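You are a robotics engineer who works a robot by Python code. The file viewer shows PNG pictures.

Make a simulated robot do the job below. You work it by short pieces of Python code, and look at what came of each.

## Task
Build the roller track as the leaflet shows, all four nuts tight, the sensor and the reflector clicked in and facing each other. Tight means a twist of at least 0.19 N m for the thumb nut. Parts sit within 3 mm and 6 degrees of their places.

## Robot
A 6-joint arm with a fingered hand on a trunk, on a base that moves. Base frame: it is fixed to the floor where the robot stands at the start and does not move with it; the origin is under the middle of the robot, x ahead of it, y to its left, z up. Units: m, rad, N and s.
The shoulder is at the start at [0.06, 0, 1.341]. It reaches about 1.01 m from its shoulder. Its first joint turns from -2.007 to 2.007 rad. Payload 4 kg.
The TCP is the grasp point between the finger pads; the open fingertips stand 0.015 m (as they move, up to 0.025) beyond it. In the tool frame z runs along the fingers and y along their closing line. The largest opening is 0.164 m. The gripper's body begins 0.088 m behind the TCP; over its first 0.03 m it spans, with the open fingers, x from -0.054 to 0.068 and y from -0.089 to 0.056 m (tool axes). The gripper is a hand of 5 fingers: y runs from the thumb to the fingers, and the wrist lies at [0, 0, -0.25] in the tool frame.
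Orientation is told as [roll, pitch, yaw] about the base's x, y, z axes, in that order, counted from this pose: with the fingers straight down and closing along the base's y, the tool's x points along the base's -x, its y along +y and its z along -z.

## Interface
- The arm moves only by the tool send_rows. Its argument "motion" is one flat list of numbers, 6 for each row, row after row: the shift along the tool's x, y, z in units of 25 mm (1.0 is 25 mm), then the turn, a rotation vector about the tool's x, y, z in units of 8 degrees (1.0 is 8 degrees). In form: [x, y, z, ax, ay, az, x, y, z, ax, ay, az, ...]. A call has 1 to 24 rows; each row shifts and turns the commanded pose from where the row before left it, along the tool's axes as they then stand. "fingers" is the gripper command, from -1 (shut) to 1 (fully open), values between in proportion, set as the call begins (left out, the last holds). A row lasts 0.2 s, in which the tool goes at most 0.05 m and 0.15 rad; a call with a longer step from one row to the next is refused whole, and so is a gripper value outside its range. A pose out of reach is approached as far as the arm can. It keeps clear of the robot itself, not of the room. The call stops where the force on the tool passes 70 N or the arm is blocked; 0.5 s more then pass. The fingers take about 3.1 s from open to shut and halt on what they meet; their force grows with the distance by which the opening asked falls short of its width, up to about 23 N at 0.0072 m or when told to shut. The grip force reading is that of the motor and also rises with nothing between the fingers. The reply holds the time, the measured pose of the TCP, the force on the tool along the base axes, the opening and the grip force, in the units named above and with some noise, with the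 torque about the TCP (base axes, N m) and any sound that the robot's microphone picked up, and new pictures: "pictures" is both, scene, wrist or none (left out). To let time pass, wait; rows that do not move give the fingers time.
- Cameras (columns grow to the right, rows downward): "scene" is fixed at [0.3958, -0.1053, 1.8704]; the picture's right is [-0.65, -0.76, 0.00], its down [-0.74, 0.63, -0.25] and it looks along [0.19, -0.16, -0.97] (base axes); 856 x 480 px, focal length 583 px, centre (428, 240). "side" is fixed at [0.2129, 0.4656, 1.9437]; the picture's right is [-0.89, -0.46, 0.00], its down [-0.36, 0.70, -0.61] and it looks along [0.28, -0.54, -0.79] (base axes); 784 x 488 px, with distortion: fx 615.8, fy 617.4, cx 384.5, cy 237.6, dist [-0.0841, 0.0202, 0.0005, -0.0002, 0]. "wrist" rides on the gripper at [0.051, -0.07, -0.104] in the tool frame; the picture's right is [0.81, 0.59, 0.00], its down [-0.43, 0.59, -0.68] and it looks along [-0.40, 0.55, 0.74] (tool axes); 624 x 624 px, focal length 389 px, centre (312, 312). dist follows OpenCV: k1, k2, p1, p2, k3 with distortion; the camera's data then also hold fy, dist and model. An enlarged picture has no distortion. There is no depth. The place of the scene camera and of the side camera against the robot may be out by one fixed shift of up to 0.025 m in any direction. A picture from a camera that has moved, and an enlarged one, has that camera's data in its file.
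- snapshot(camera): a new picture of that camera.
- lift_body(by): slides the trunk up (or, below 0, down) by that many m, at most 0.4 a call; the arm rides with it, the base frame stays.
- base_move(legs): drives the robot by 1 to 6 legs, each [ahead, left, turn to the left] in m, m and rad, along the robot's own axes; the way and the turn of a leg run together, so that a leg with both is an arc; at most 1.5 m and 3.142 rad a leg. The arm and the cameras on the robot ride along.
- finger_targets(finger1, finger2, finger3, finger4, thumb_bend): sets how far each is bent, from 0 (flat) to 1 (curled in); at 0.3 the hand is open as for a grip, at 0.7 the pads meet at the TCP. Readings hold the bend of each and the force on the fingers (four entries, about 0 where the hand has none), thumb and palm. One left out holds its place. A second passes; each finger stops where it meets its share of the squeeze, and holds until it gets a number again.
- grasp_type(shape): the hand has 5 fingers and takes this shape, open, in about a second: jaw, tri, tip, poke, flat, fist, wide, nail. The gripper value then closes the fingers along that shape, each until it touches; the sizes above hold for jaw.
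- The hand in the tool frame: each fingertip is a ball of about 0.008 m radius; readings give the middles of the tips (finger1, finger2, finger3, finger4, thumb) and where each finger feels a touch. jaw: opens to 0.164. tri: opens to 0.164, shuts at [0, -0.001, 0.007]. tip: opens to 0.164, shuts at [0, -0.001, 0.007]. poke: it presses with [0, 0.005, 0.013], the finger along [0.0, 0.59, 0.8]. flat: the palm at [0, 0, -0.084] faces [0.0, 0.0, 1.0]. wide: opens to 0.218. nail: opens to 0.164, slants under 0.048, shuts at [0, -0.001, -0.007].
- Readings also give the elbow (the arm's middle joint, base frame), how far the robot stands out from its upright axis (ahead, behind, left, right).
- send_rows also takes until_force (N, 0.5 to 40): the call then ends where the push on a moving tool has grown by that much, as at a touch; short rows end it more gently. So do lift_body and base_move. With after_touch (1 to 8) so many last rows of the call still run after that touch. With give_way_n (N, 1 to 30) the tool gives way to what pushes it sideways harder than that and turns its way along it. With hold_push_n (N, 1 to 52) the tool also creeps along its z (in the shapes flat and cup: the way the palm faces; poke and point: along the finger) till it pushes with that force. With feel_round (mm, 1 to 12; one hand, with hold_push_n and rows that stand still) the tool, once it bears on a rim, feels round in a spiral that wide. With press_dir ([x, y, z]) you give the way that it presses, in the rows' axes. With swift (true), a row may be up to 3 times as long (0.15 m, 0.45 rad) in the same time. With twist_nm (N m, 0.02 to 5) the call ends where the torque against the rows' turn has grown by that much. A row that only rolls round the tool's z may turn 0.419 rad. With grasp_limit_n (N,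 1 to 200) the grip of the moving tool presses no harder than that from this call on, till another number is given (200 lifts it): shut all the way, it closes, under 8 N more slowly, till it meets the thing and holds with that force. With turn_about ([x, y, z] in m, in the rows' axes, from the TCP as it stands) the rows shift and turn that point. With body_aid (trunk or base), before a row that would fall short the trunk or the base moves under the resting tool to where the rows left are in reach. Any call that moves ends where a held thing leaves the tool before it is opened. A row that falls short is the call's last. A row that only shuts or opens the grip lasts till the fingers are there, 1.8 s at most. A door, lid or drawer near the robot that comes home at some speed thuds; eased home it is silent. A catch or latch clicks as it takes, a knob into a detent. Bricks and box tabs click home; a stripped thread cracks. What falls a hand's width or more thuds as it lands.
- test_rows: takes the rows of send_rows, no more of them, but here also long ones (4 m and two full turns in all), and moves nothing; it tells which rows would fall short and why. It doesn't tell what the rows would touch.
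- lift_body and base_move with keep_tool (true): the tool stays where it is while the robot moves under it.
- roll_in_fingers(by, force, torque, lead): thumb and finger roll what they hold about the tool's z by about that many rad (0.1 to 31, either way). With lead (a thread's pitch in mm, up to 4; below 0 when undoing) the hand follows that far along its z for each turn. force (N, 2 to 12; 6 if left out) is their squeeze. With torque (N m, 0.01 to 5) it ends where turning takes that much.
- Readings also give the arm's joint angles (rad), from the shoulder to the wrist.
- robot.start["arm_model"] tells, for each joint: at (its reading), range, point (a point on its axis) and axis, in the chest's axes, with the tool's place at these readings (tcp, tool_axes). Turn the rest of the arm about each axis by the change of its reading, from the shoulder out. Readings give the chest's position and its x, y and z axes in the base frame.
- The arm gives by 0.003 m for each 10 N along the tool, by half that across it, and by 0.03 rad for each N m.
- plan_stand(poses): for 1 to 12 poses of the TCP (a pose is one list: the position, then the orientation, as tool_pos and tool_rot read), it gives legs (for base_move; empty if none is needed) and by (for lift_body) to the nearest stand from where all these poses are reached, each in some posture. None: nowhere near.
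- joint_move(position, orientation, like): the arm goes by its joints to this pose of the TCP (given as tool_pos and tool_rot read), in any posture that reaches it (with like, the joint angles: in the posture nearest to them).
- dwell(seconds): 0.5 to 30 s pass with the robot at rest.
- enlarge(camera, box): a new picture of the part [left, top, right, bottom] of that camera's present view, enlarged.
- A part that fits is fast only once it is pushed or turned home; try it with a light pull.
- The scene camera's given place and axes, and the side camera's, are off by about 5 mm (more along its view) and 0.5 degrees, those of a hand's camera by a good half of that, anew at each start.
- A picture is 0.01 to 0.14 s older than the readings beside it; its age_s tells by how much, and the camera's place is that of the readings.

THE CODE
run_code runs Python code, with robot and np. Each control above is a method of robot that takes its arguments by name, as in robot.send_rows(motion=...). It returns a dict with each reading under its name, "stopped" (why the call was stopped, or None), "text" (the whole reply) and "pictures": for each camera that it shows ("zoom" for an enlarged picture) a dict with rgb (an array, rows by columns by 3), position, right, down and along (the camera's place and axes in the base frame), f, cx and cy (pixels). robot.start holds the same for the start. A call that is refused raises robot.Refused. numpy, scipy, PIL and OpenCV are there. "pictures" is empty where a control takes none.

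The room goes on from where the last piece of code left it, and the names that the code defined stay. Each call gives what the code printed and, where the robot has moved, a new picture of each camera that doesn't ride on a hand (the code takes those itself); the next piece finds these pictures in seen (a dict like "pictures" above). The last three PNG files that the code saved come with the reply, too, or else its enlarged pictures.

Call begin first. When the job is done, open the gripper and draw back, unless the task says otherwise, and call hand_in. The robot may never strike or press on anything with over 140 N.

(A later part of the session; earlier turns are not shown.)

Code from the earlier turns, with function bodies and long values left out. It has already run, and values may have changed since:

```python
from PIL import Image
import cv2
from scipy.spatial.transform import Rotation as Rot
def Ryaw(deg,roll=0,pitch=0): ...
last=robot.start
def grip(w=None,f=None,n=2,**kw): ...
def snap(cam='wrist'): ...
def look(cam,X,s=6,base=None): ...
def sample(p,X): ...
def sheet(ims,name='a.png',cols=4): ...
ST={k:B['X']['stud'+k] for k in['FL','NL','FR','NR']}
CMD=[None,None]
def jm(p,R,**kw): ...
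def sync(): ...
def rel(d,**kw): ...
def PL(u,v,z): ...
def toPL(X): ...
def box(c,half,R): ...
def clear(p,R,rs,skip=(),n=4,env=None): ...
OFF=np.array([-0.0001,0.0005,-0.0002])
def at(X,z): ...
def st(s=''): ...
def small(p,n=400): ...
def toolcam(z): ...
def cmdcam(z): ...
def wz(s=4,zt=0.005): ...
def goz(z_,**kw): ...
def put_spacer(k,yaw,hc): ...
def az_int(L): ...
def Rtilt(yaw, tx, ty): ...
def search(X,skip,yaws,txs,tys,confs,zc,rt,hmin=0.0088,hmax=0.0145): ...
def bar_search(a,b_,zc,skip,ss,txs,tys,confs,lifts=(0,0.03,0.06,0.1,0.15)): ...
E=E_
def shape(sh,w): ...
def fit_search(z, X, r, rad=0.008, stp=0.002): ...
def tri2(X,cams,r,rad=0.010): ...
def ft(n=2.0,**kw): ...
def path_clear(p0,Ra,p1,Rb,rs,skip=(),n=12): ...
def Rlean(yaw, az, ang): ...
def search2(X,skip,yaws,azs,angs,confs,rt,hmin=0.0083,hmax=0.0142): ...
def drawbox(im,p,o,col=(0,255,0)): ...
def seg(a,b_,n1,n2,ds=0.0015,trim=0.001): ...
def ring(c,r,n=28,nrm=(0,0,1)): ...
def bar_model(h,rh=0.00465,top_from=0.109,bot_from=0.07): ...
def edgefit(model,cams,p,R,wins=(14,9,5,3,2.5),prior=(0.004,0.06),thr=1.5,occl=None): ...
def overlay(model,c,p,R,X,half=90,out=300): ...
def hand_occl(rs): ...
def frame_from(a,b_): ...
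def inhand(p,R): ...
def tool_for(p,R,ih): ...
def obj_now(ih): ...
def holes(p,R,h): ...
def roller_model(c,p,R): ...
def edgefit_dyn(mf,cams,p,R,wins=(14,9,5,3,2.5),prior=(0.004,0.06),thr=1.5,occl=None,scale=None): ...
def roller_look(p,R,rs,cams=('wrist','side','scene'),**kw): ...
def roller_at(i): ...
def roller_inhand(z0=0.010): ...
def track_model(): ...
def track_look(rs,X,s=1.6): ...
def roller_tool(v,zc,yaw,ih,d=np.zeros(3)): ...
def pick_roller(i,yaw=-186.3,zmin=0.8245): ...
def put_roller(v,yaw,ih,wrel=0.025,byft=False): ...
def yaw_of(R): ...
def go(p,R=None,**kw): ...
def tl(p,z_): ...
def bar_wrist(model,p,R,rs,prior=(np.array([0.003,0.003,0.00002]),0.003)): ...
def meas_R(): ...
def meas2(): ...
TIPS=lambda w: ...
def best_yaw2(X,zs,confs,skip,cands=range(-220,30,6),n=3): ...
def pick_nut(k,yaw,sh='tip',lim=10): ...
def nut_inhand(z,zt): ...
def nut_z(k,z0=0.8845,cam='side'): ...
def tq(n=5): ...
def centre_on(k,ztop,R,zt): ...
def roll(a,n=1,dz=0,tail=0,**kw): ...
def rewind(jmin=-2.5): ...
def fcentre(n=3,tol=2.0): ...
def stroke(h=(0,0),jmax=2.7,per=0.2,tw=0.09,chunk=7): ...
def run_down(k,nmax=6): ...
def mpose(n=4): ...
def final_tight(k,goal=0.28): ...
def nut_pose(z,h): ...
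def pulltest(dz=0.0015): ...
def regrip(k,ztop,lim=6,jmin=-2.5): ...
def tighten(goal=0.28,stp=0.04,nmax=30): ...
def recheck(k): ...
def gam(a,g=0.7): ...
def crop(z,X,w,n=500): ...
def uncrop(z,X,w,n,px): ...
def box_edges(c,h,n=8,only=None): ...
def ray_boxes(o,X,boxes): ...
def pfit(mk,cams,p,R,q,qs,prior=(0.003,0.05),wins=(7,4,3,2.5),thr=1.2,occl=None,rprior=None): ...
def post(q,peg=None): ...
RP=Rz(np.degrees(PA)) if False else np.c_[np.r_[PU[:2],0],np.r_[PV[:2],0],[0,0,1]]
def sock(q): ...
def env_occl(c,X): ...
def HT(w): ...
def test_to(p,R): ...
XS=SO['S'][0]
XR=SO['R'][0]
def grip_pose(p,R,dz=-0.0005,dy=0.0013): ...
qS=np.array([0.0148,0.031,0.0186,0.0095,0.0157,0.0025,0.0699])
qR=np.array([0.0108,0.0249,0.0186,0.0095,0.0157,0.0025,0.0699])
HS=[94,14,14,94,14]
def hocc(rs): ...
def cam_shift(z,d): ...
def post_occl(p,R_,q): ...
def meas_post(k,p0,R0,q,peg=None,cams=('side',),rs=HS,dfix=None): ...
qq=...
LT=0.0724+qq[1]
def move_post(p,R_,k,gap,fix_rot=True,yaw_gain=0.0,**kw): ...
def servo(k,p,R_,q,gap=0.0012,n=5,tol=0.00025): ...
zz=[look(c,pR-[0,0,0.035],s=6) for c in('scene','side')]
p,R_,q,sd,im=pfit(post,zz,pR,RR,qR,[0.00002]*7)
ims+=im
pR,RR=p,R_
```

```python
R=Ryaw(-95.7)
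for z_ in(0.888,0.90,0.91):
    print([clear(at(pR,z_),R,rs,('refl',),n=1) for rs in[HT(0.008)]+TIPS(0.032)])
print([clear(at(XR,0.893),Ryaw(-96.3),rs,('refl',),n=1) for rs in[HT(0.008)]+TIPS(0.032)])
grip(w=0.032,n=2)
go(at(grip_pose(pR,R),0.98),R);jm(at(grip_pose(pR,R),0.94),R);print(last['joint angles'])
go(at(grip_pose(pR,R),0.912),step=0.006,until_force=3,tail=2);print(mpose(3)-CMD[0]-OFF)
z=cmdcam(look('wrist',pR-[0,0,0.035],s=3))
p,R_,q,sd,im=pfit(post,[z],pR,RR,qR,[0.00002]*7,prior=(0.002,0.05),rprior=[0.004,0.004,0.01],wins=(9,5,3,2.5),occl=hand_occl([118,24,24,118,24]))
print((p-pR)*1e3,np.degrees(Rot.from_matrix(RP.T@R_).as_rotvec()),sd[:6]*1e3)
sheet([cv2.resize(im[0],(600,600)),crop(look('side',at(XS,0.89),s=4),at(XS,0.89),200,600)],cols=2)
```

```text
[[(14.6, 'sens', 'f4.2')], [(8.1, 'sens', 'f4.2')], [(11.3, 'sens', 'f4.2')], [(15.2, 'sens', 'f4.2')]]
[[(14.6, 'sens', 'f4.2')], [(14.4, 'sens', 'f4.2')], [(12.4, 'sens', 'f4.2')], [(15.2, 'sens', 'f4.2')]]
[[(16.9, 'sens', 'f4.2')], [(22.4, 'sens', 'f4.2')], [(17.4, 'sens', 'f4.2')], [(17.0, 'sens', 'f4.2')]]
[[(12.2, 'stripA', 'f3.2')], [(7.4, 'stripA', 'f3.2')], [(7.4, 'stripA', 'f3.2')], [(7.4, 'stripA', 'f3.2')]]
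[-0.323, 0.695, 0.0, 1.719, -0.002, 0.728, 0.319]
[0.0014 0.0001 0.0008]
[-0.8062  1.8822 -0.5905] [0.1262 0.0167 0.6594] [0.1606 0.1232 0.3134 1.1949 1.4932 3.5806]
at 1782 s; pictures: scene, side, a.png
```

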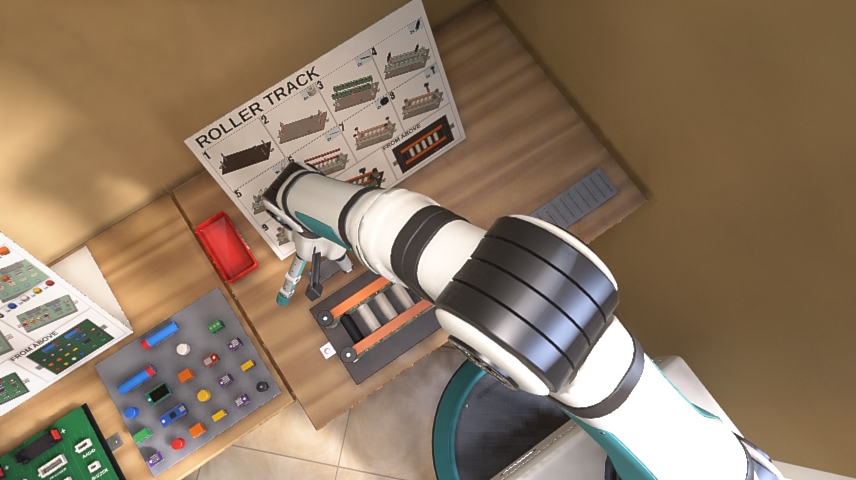

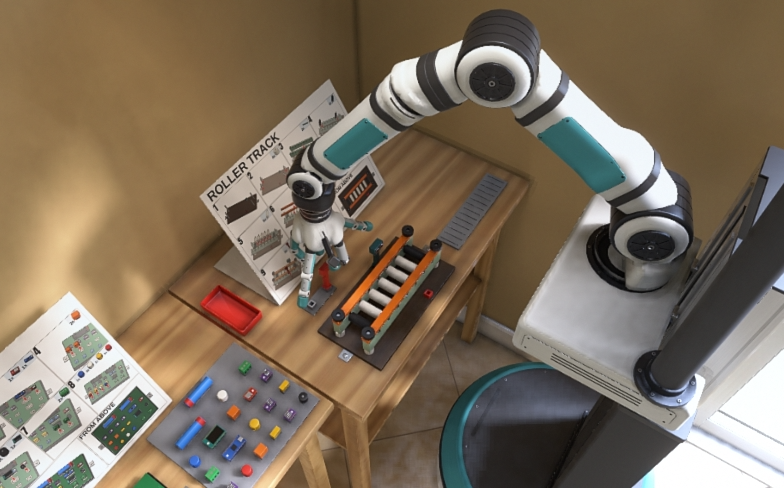

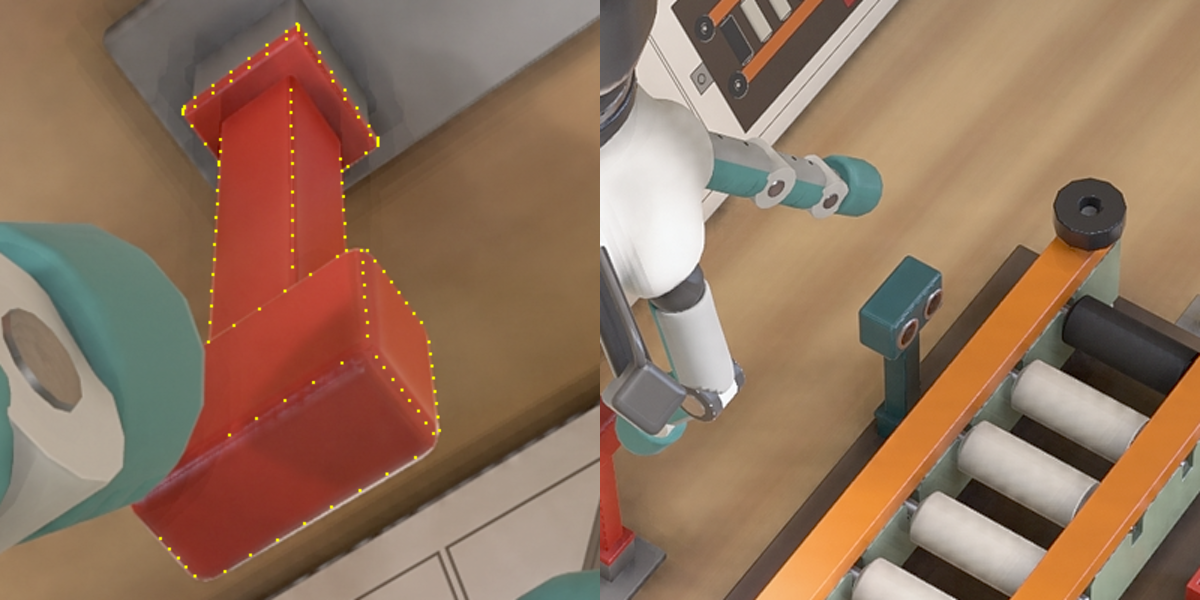

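```python
P=grip_pose(pR+[-0.0009,0.0015,-0.0005],R,dy=0.0018)
go(at(P,0.907),tail=1);r=go(P,step=0.003,until_force=2.5,tail=2);st('down');print(mpose(3)-pR)
assert not r['stopped']
z0=wz(3,0.015)
grip(f=-1,grasp_limit_n=6,n=3);grip(f=-1,n=2);st('grip');print(tq(2))
z1=wz(3,0.015)
grip(f=-1,grasp_limit_n=18,n=3);grip(f=-1,n=2);st('firm')
r=rel([0,0,0.016],step=0.002,until_force=5,tail=1);st('lift')
if not r['stopped']:
    r=rel([0,0,0.024],step=0.006,until_force=5,tail=2);st('lift2')
z2=wz(3,0.015);sheet([small(z0,400),small(z1,400),small(z2,400)],cols=3)
```

```text
down pos [ 0.6678 -0.1288  0.8875] F [0.04, 0.0, 0.01] w 0.0314 g 0.0 ff [0.1, 0.0, 0.0, 0.0, 0.0, 0.1] tips [119.4  23.3  23.7 117.7  24.1] [-11.2   7.6   6.7 -10.9   7.1]
[ 0.0029  0.0015 -0.0013]
grip pos [ 0.6675 -0.129   0.8879] F [0.01, 0.18, -0.03] w 0.0099 g 6.5 ff [0.0, 3.3, 3.5, 0.1, 6.3, 0.1] tips [97.4 12.7 13.2 96.6 13.3] [4.9 6.9 7.5 4.6 6.8]
(array([0.015, 0.01 , 0.005]), array([-0.15, -0.1 , -0.1 ]))
firm pos [ 0.6674 -0.129   0.8878] F [-0.22, -0.02, 0.19] w 0.0104 g 17.8 ff [0.1, 10.0, 10.4, 0.0, 18.8, 0.0] tips [94.8 11.9 11.4 94.1 12. ] [5.2 6.3 6.1 5.1 6.3]
lift pos [ 0.6657 -0.1297  0.9048] F [-0.6, -0.1, -0.1] w 0.01 g 18.2 ff [0.1, 10.0, 10.2, 0.0, 18.9, 0.1] tips [94.8 11.9 11.4 94.1 12. ] [5.2 6.3 6.1 5.1 6.3]
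lift2 pos [ 0.6654 -0.1295  0.9287] F [-0.03, 0.05, 0.04] w 0.0099 g 17.6 ff [0.0, 10.2, 10.0, 0.0, 19.1, 0.1] tips [94.8 11.9 11.4 94.1 12. ] [5.2 6.3 6.1 5.1 6.3]
at 1795 s; pictures: scene, side, a.png
```

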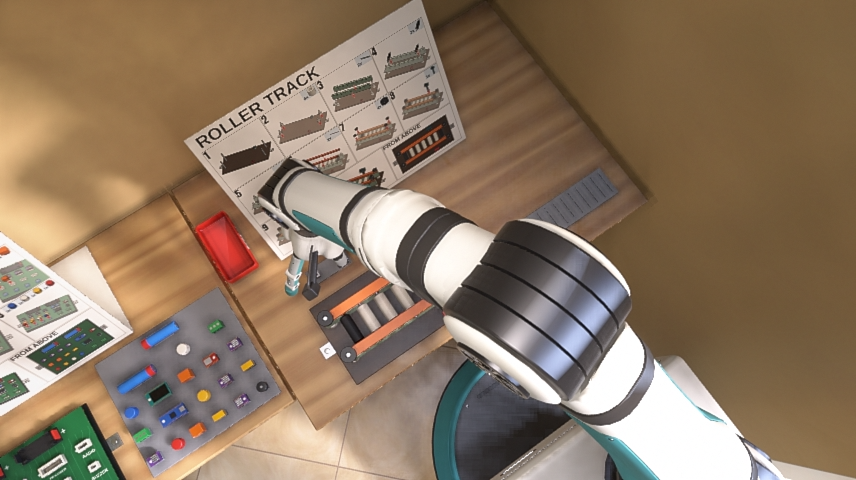

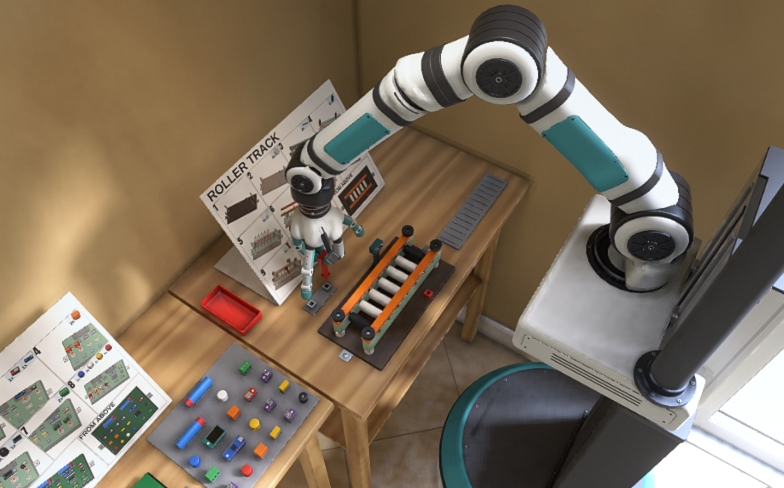

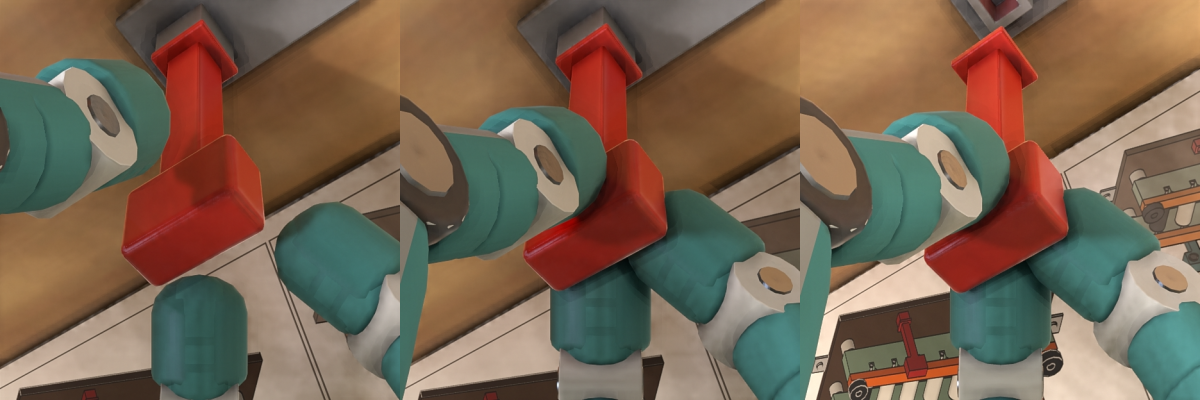

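```python
goz(1.005,step=0.015);R=Ryaw(-96.3)
go(at(XR+R[:,1]*0.0018,1.005)-OFF,R,step=0.02);
go(at(XR+R[:,1]*0.0018,0.930)-OFF,step=0.01,until_force=3,tail=3);st('above');print(last['joint angles'],mpose(3)-CMD[0]-OFF)
p0=CMD[0]+OFF-R[:,1]*0.0018+[0,0,0.001]
HS[:]=[94,12,12,94,12]
p,R_,d,ims,zz=meas_post('R',p0,RP,qR,peg=qq)
sheet(ims+[crop(zz[0],XR+[0,0,0.02],70,400)],cols=4)
```

```text
above pos [ 0.4628 -0.2132  0.9294] F [0.27, -0.15, -0.51] w 0.0104 g 17.8 ff [0.0, 10.5, 9.9, 0.0, 19.7, 0.0] tips [94.8 11.9 13.8 94.1 12. ] [5.2 6.3 5.8 5.1 6.3]
[-0.216, 0.339, 0.0, 2.423, -0.003, 0.38, 0.223] [ 0.     -0.0006 -0.0008]
cam off [-0.45  1.06  0.  ] | tip-socket (u,v,z) [ 0.74 -2.41 26.52] rot [-0.6   0.07 -0.61] sd [0.08 0.09 0.14 1.23 1.01 4.41]
at 1804 s; pictures: scene, side, a.png
```

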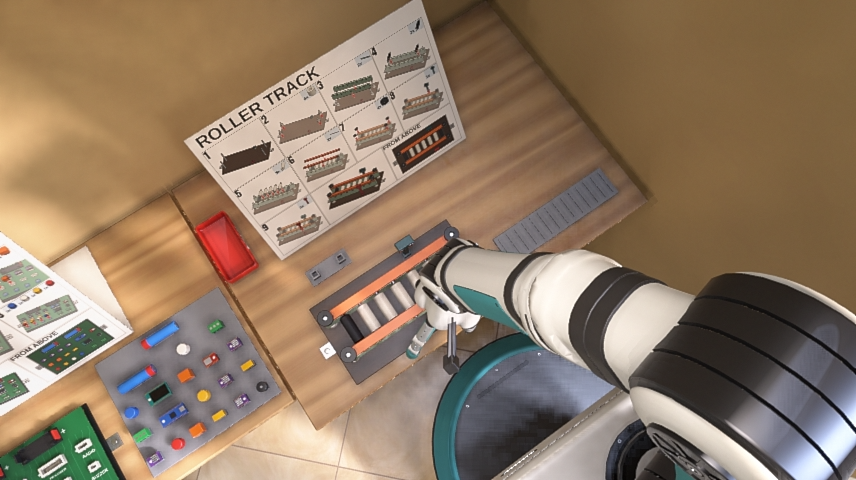

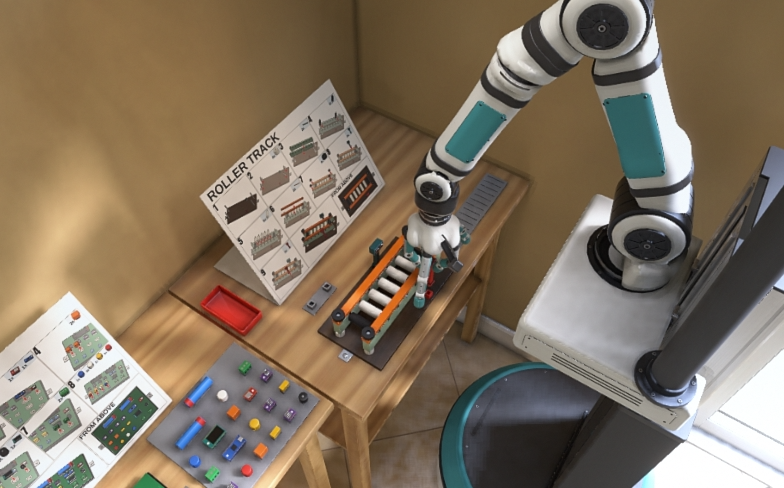

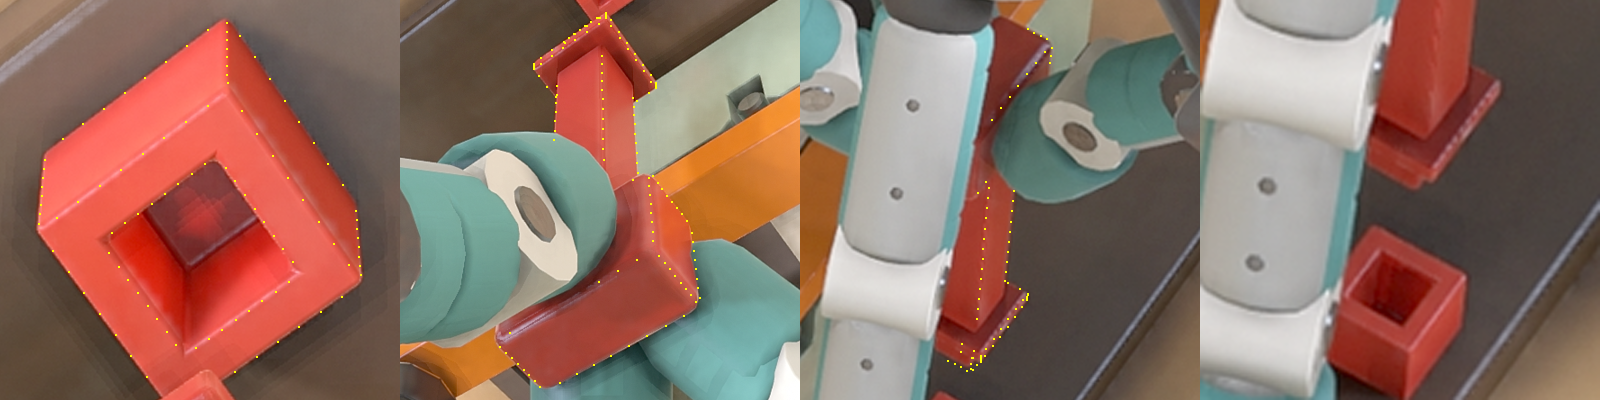

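```python
p1,R1=move_post(p,R_,'R',0.006,yaw_gain=0.5,step=0.004,until_force=2.5,tail=3);st('near')
p,R_,d,ims,zz=meas_post('R',p1,R1,qR,peg=qq)
p,R_,ims,zz=servo('R',p,R_,qR,gap=0.0018,n=6)
sheet(ims+[crop(zz[0],XR+[0,0,0.008],50,400)],cols=4)
```

```text
near pos [ 0.4634 -0.2099  0.9117] F [0.05, -0.11, -0.14] w 0.0104 g 17.8 ff [0.0, 10.6, 10.0, 0.0, 19.8, 0.1] tips [94.8 11.9 13.8 94.1 12. ] [5.2 6.3 5.8 5.1 6.3]
cam off [-1.19  0.41  0.  ] | tip-socket (u,v,z) [0.36 0.94 7.74] rot [-0.01 -0.15  0.28] sd [0.08 0.09 0.15 1.19 1.04 4.1 ]
cam off [-0.38  0.75  0.  ] | tip-socket (u,v,z) [-0.33 -0.13  3.17] rot [ 0.13 -0.03 -0.28] sd [0.08 0.08 0.13 1.18 0.99 3.98]
cam off [-0.2   0.83  0.  ] | tip-socket (u,v,z) [-0.27  0.27  2.59] rot [0.56 0.12 0.08] sd [0.08 0.09 0.14 1.22 1.08 3.85]
cam off [-0.49  0.49  0.  ] | tip-socket (u,v,z) [0.1  0.5  2.79] rot [0.59 0.14 0.43] sd [0.08 0.09 0.14 1.22 1.08 4.05]
cam off [-0.88  0.79  0.  ] | tip-socket (u,v,z) [ 0.35 -0.07  3.18] rot [0.42 0.04 0.36] sd [0.08 0.09 0.14 1.21 1.03 3.89]
cam off [-1.18  0.9   0.  ] | tip-socket (u,v,z) [0.36 0.01 3.12] rot [ 0.43 -0.04  0.28] sd [0.07 0.08 0.13 1.15 0.94 3.83]
cam off [-0.15  0.61  0.  ] | tip-socket (u,v,z) [-0.62  0.01  2.36] rot [ 0.47  0.01 -0.16] sd [0.08 0.08 0.14 1.2  1.06 4.66]
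at 1812 s; pictures: scene, side, a.png
```

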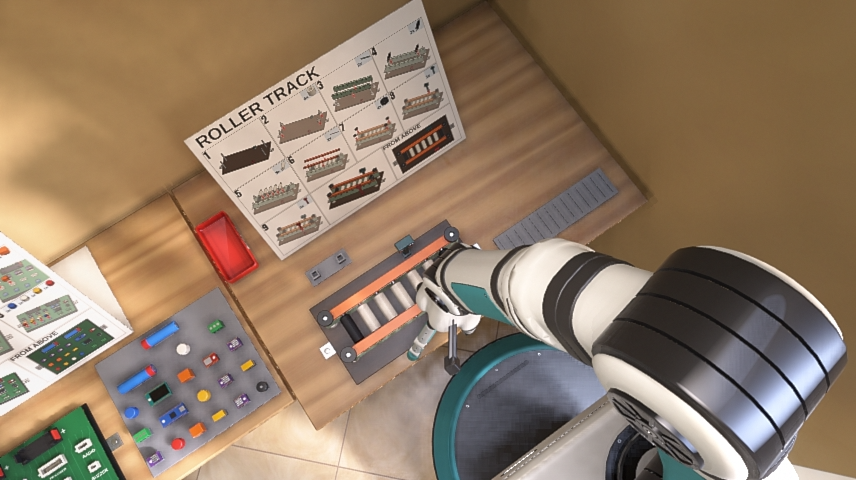

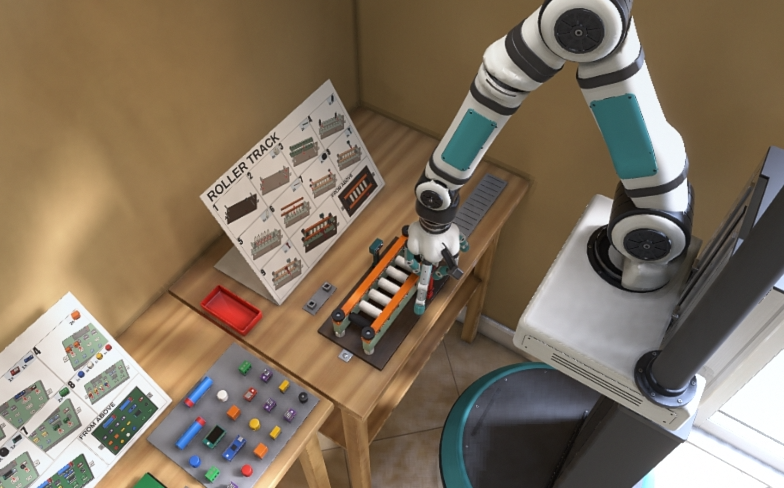

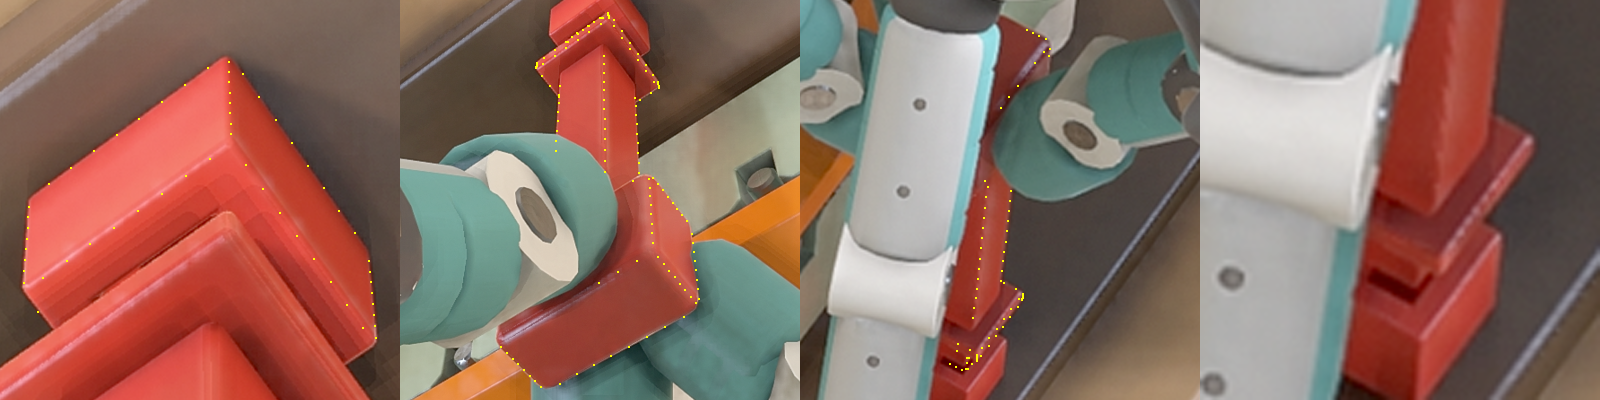

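```python
z0=mpose(3)[2];tip=p-R_[:,2]*LT;gap=tip[2]-XR[2];print('gap',gap)
rel(RP@[0.0002,0,-0.0004],step=0.002,tail=1)
r=rel([0,0,-0.0075],step=0.0007,until_force=2.5,tail=2);T,F=tq(3);dz=mpose(3)[2]-z0;print('depth',-(gap+dz),T,F)
p,R_,d,ims,zz=meas_post('R',p+[0,0,dz],R_,qR,peg=qq)
sheet(ims+[crop(zz[0],XR+[0,0,0.008],50,400)],cols=4)
```

```text
gap 0.0013605931411249106
depth 0.00513940685887504 [ 0.0033 -0.0133 -0.0067] [ 0.3333  0.     -0.4333]
cam off [-0.58  0.56  0.  ] | tip-socket (u,v,z) [-0.2  -0.18 -4.7 ] rot [ 0.   -0.13 -0.16] sd [0.08 0.08 0.13 1.13 1.03 3.52]
at 1818 s; pictures: scene, side, a.png
```

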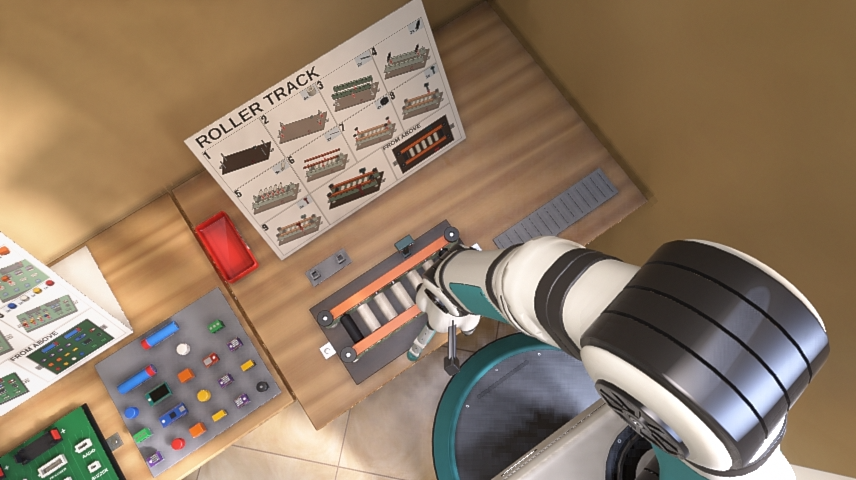

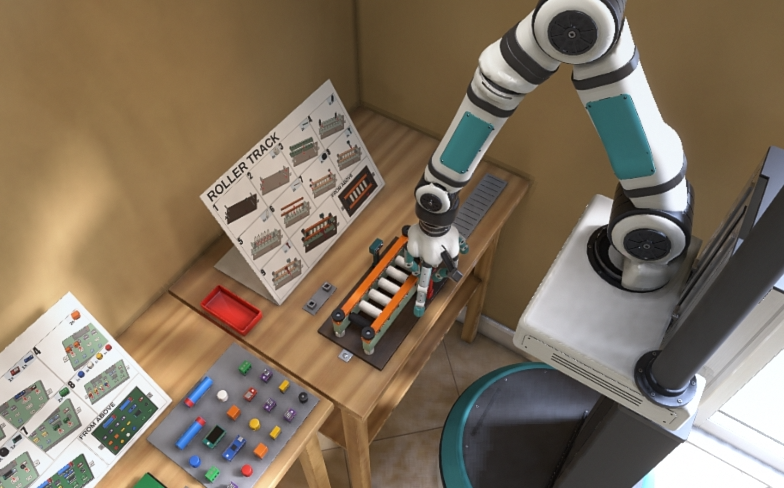

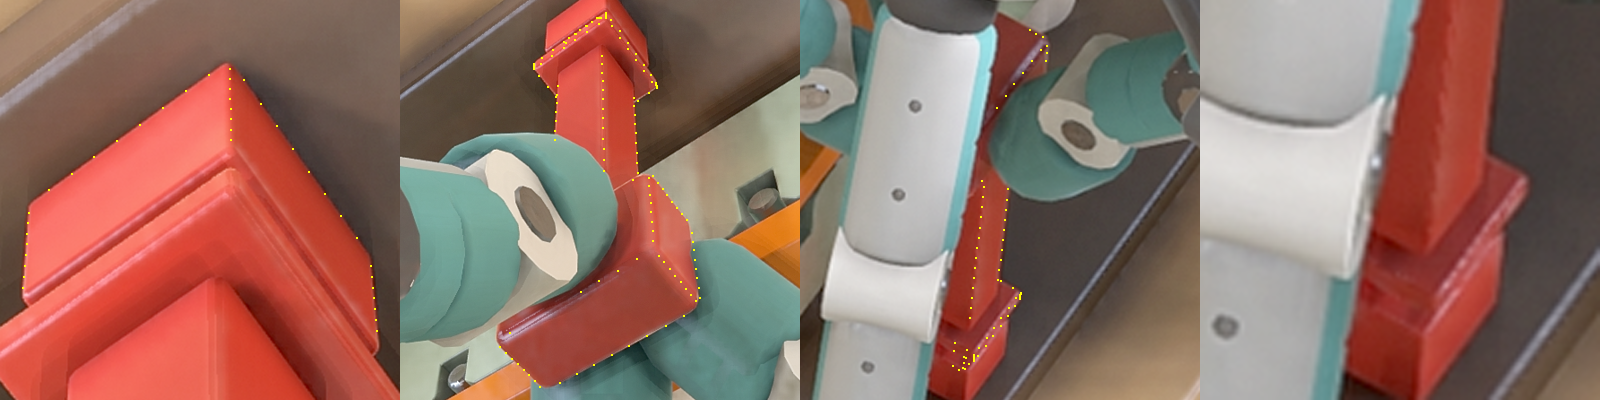

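```python
heard=False
for i in range(16):
    r=rel([0,0,-0.0008],step=0.001,tail=2);heard|='snap' in r['text'] or 'click' in r['text']
    T,F=tq(1);heard|='snap' in last['text'];print(i,round(last['tool_pos'][2],4),F)
    if (heard and F[2]>5) or F[2]>16: break
print('heard',heard)
if heard:
    for i in range(14):
        r=rel([0,0,0.0007],step=0.001,tail=1);T,F=tq(1);print('pull',i,round(last['tool_pos'][2],4),F)
        if F[2]<-2.8: break
    rel([0,0,-0.0014],step=0.001,tail=1);print(tq(2))
```

```text
0 0.8974 [ 0.3 -0.2 -0.1]
1 0.896 [ 0.5 -0.7  0.2]
2 0.8948 [ 0.4 -0.7  0. ]
3 0.8944 [ 0.8 -0.1 -0.7]
4 0.8926 [0.7 0.1 0.2]
5 0.8937 [0.6 0.3 1.1]
>> heard: snap
6 0.8936 [-0.3  2.9  1.9]
7 0.8934 [1.6 1.5 5.7]
heard True
pull 0 0.8934 [1.1 1.7 5.4]
pull 1 0.8925 [ 2.5  0.3 -0.7]
pull 2 0.8927 [ 2.9  0.6 -2.7]
pull 3 0.8928 [ 2.5  2.2 -4.2]
(array([-0.01 , -0.015, -0.02 ]), array([2.  , 2.8 , 1.55]))
at 1831 s; pictures: scene, side
```

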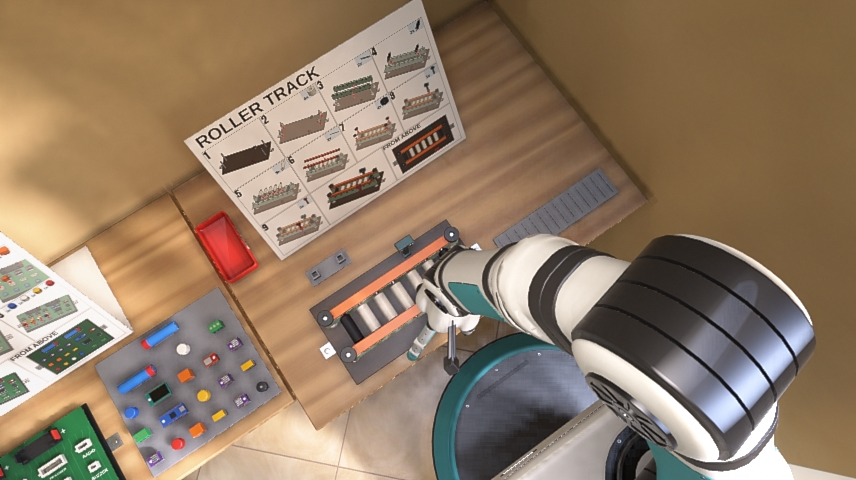

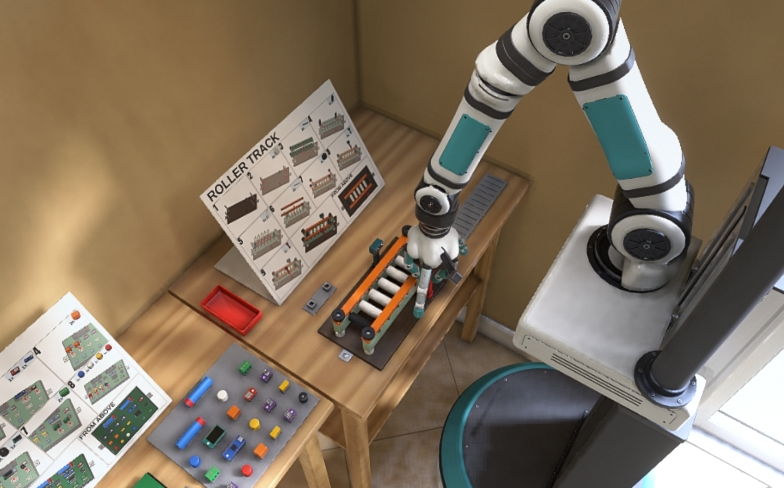

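```python
grip(w=0.032,n=3);st('open')
r=rel([0,0,0.03],step=0.005,until_force=3);rel([0,0,0.08],step=0.02)
sync();go(PL(0.0,-0.26,1.03),Ryaw(-96.3),tail=2)
shape('jaw',0.05)
ims=[]
for nm,X,q_ in(('sensor',XS,qS),('reflector',XR,qR)):
    zz=[look(c,at(X,0.865),s=6) for c in('scene','side')]
    p,R_,q,sd,im=pfit(post,zz,at(X,0.8944),RP,q_,[0.00002]*7,occl=env_occl);ims+=im
    print(nm,np.round(np.array(toPL(p))*1e3,2),np.round(np.degrees(Rot.from_matrix(RP.T@R_).as_rotvec()),2))
sheet(ims,'a.png',cols=4)
for k_ in ST: nut_z(k_,0.8855)
z=look('scene',PL(0,0,0.85),s=2.6);Image.fromarray(z['rgb']).save('b.png')
z=look('side',PL(0,0,0.85),s=3);Image.fromarray(z['rgb']).save('c.png')
```

```text
open pos [ 0.4604 -0.2125  0.8933] F [0.6, 0.77, 0.87] w 0.0317 g 0.1 ff [0.0, 0.0, 0.0, 0.0, 0.1, 0.0] tips [115.8  24.1  24.2 118.3  24.2] [ -9.4   6.4   5.7 -10.4   7.1]
sensor [ 67.12 -51.31 894.98] [ 0.16  0.05 -0.23]
reflector [-66.42 -51.93 894.23] [ 0.28  0.02 -0.38]
  nut FL top z 0.8856 side miss [-0.17 -0.12] r 4.33 q 0.69
  nut FL top z 0.8855 side miss [-0.13 -0.1 ] r 13.1 q 0.53
  nut NL top z 0.8856 side miss [-0.1  -0.06] r 4.38 q 0.78
  nut NL top z 0.8856 side miss [-0.28 -0.17] r 12.74 q 0.48
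  nut FR top z 0.8858 side miss [-0.28 -0.13] r 4.38 q 0.52
  nut FR top z 0.8857 side miss [-0.05 -0.02] r 13.02 q 0.48
  nut NR top z 0.8857 side miss [-0.4  -0.14] r 4.55 q 0.6
  nut NR top z 0.8860 side miss [-0.02 -0.01] r 12.96 q 0.5
at 1843 s; pictures: scene, side, a.png, b.png, c.png
```

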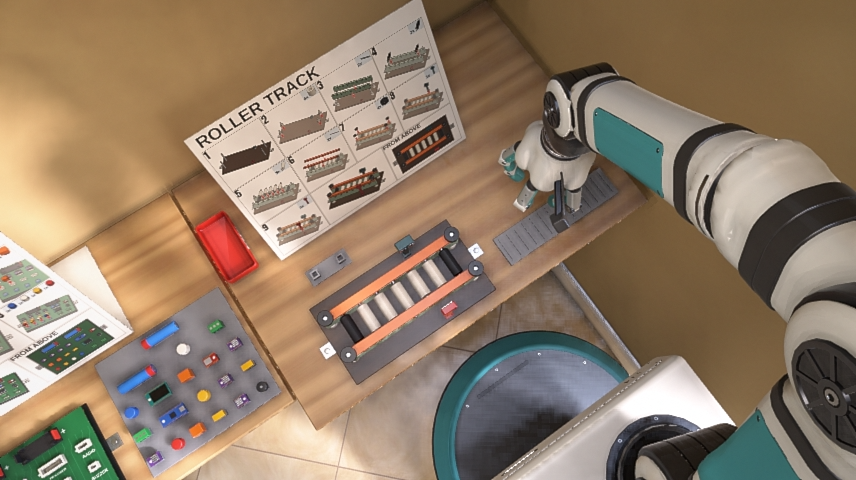

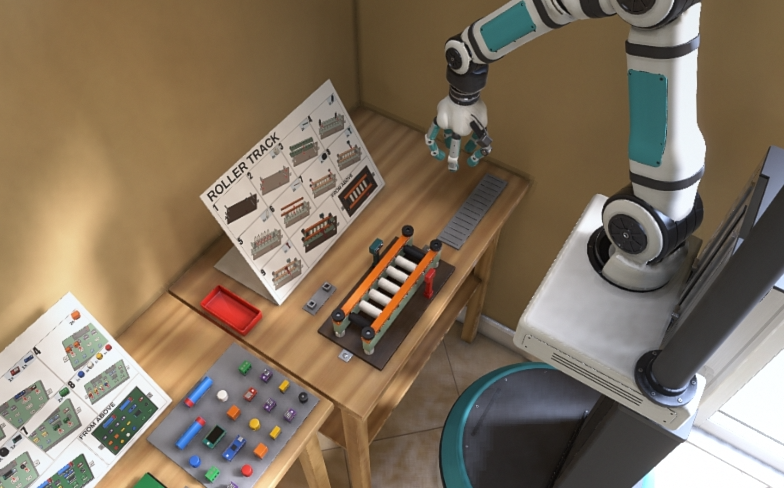

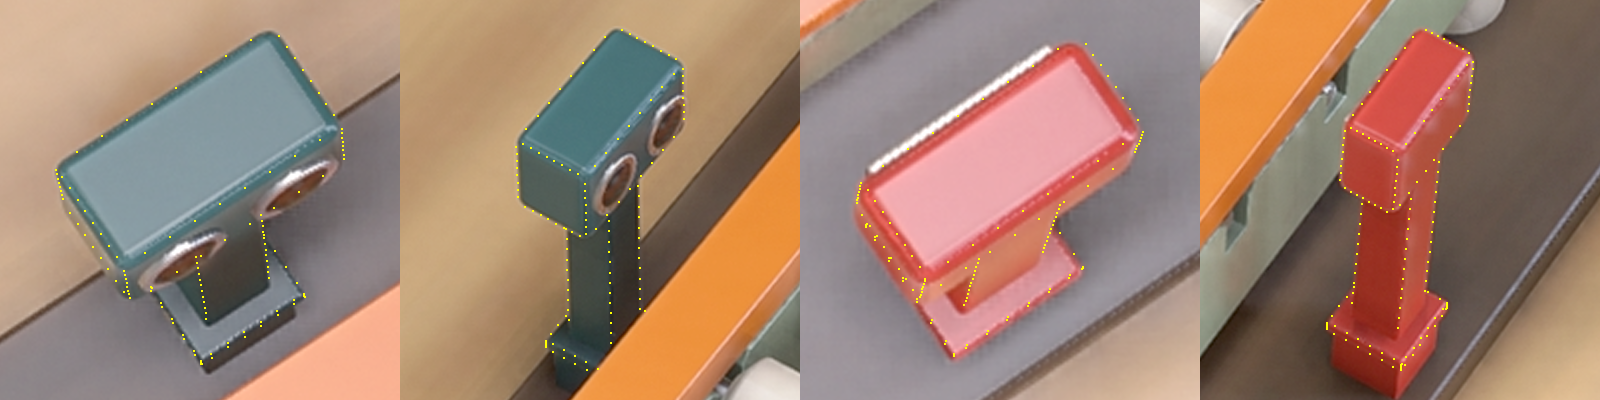

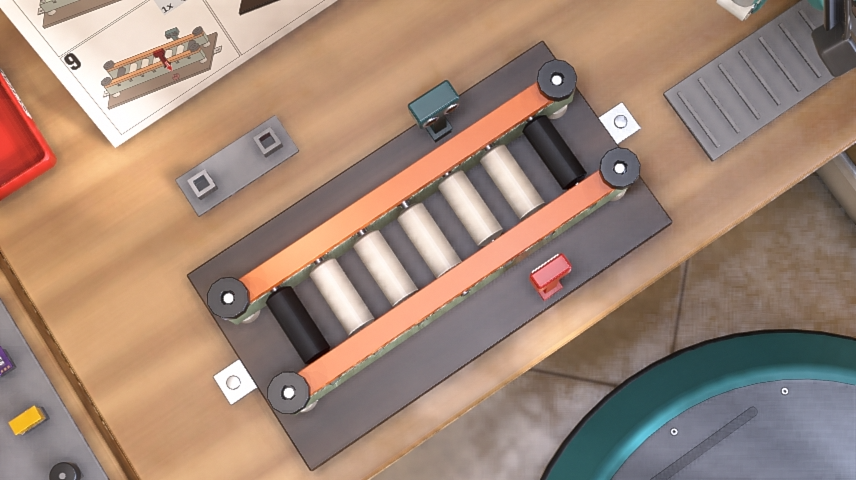

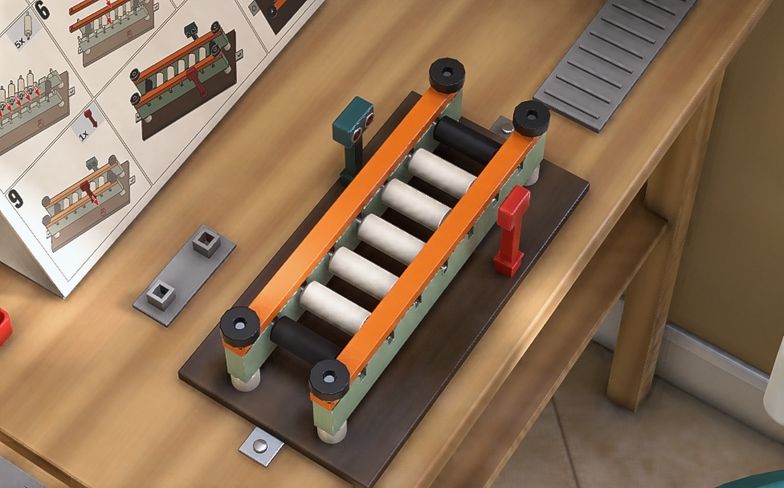

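```python
a=np.asarray(robot.start['pictures']['scene']['rgb']);b=np.asarray(snap('scene')['rgb'])
c=np.asarray(robot.start['pictures']['side']['rgb']);d_=np.asarray(snap('side')['rgb'])
Image.fromarray(np.vstack([a,b])).save('a.png')
Image.fromarray(np.vstack([c,d_])).save('b.png')
print({k:E[k] for k in('r0','r3')})
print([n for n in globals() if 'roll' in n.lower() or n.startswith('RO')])
```

```text
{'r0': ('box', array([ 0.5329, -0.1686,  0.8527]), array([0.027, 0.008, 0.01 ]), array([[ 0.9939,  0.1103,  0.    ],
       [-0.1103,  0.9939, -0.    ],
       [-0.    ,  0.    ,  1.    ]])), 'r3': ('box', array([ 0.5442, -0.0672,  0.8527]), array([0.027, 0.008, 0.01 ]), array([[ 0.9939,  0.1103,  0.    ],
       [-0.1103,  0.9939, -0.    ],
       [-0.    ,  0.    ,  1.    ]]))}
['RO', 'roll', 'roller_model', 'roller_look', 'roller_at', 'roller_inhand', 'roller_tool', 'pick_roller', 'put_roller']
at 1843 s; pictures: a.png, b.png
```

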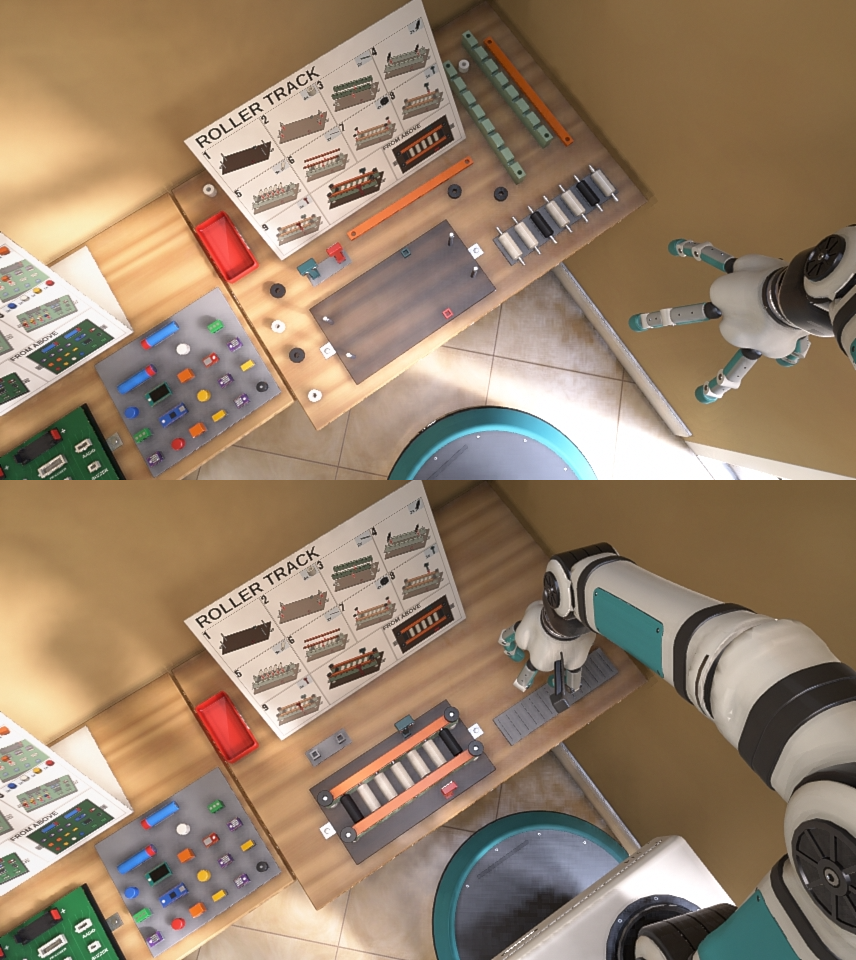

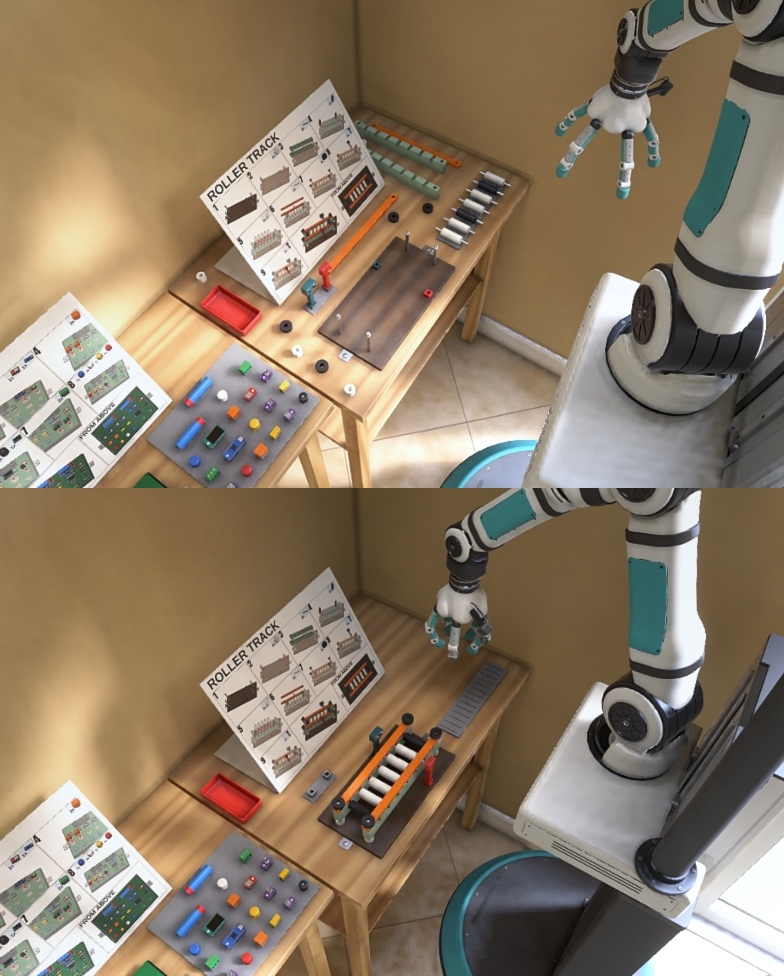

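```python
print({k:np.round(toPL(E[k][1]),4) for k in E if k[0]=='r' and k[1] in '-0123'})
```

```text
{'r-3': array([ 0.    , -0.102 ,  0.8527]), 'r-2': array([-0.    , -0.068 ,  0.8527]), 'r-1': array([-0.    , -0.034 ,  0.8527]), 'r0': array([0.    , 0.    , 0.8527]), 'r1': array([0.    , 0.034 , 0.8527]), 'r2': array([0.    , 0.068 , 0.8527]), 'r3': array([-0.    ,  0.102 ,  0.8527])}
at 1843 s; pictures: none, as the robot has not moved
```

```python
def rmodel(c,p,R):
    v=R.T@(c['position']-p);m=[]
    d=np.hypot(v[1],v[2]);vh=np.array([0,v[1],v[2]])/d;sh=np.cross([1,0,0],vh);r_=0.010
    for s in(-1,1):
        o=r_*(s*sh*np.sqrt(1-(r_/d)**2)+vh*r_/d);m+=seg(o+[-0.022,0,0],o+[0.022,0,0],v,v,ds=0.001,trim=0)
    for t in np.linspace(-0.9,0.9,15):   # far end's upper rim
        o=0.0097*(np.sin(t)*sh+np.cos(t)*vh);m.append((o+[HL,0,0],np.cos(t)*sh-np.sin(t)*vh,v,v))
    return [np.array(x) for x in zip(*m)]
HL=0.0265;ims=[]
for i in range(-3,4):
    p0=PL(0,0.034*i,0.8527);cs_=[look(c,p0) for c in('scene','side')]
    p,R_,sd,cnt=edgefit_dyn(rmodel,cs_,p0,RP,wins=(9,5,3,2.5),occl=env_occl)
    print(i,np.round(RP.T@(p-p0)*1e3,2),np.round(np.degrees(Rot.from_matrix(RP.T@R_).as_rotvec()[1:]),2),cnt)
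    ims.append(overlay(rmodel(cs_[0],p,R_),cs_[0],p,R_,p,150,300))
sheet(ims,cols=4)
```

```text
-3 [ 0.39 -1.17 -0.07] [ 0.1  -0.01] [98, 89]
-2 [-2.06 -0.2  -0.28] [-0.09  0.01] [99, 94]
-1 [-1.04 -1.04  0.02] [0.08 0.09] [98, 95]
0 [ 0.07 -0.41 -0.3 ] [-0.01 -0.02] [96, 93]
1 [-0.07 -0.28 -0.14] [0.02 0.02] [90, 90]
2 [-0.59 -0.2  -0.11] [0.13 0.03] [90, 87]
3 [-0.04 -0.4   0.53] [0.47 0.07] [98, 79]
at 1843 s; pictures: a.png
```

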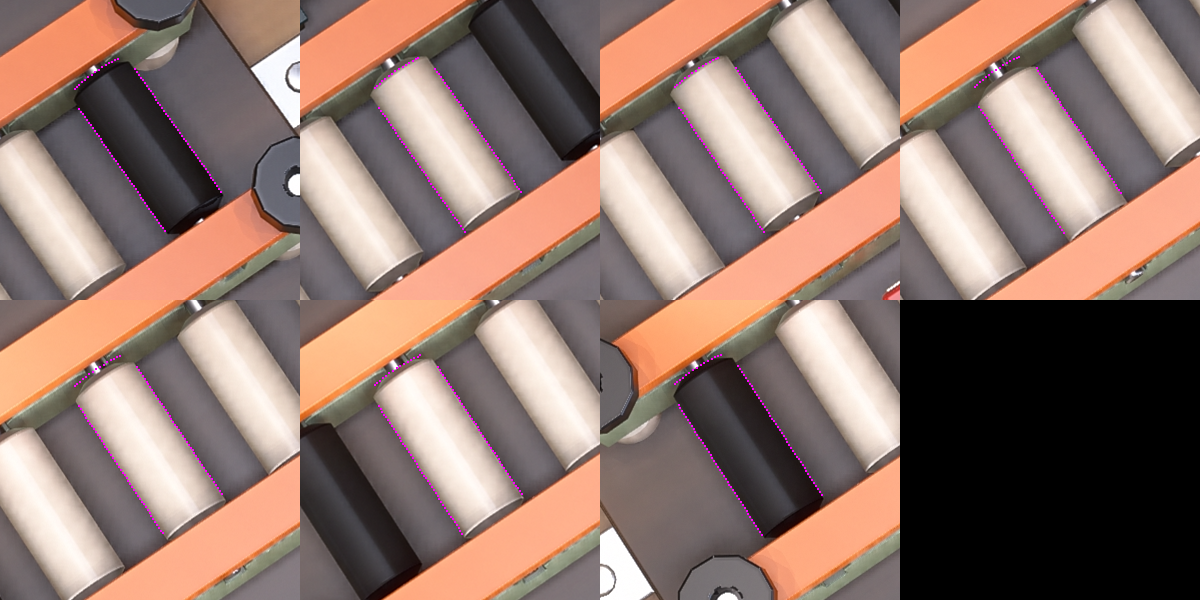

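```python
rows=[]
for i in range(-3,4):
    p0=PL(0,0.034*i,0.8527);c=look('scene',p0)
    us=np.arange(-0.034,0.034,0.0001);ts=np.linspace(-0.9,0.9,60)
    v=RP.T@(c['position']-p0);vh=np.array([0,v[1],v[2]]);vh/=np.linalg.norm(vh);sh=np.cross([1,0,0],vh)
    P=us[None,:,None]*np.array([1,0,0])+0.01*(np.sin(ts)[:,None,None]*sh+np.cos(ts)[:,None,None]*vh)
    im=sample(c,p0+P@RP.T);im=gam(im,0.5 if abs(i)==3 else 1.0).copy()
    for u in(-0.023,0,0.023):
        x=int((u+0.034)/0.0001);im[:10,x-1:x+1]=(255,0,255);im[-10:,x-1:x+1]=(255,0,255)
    rows.append(np.vstack([im,np.zeros((4,im.shape[1],3),np.uint8)]))
Image.fromarray(cv2.resize(np.vstack(rows),None,fx=1.7,fy=1.7)).save('a.png')
```

```text
at 1843 s; pictures: a.png
```

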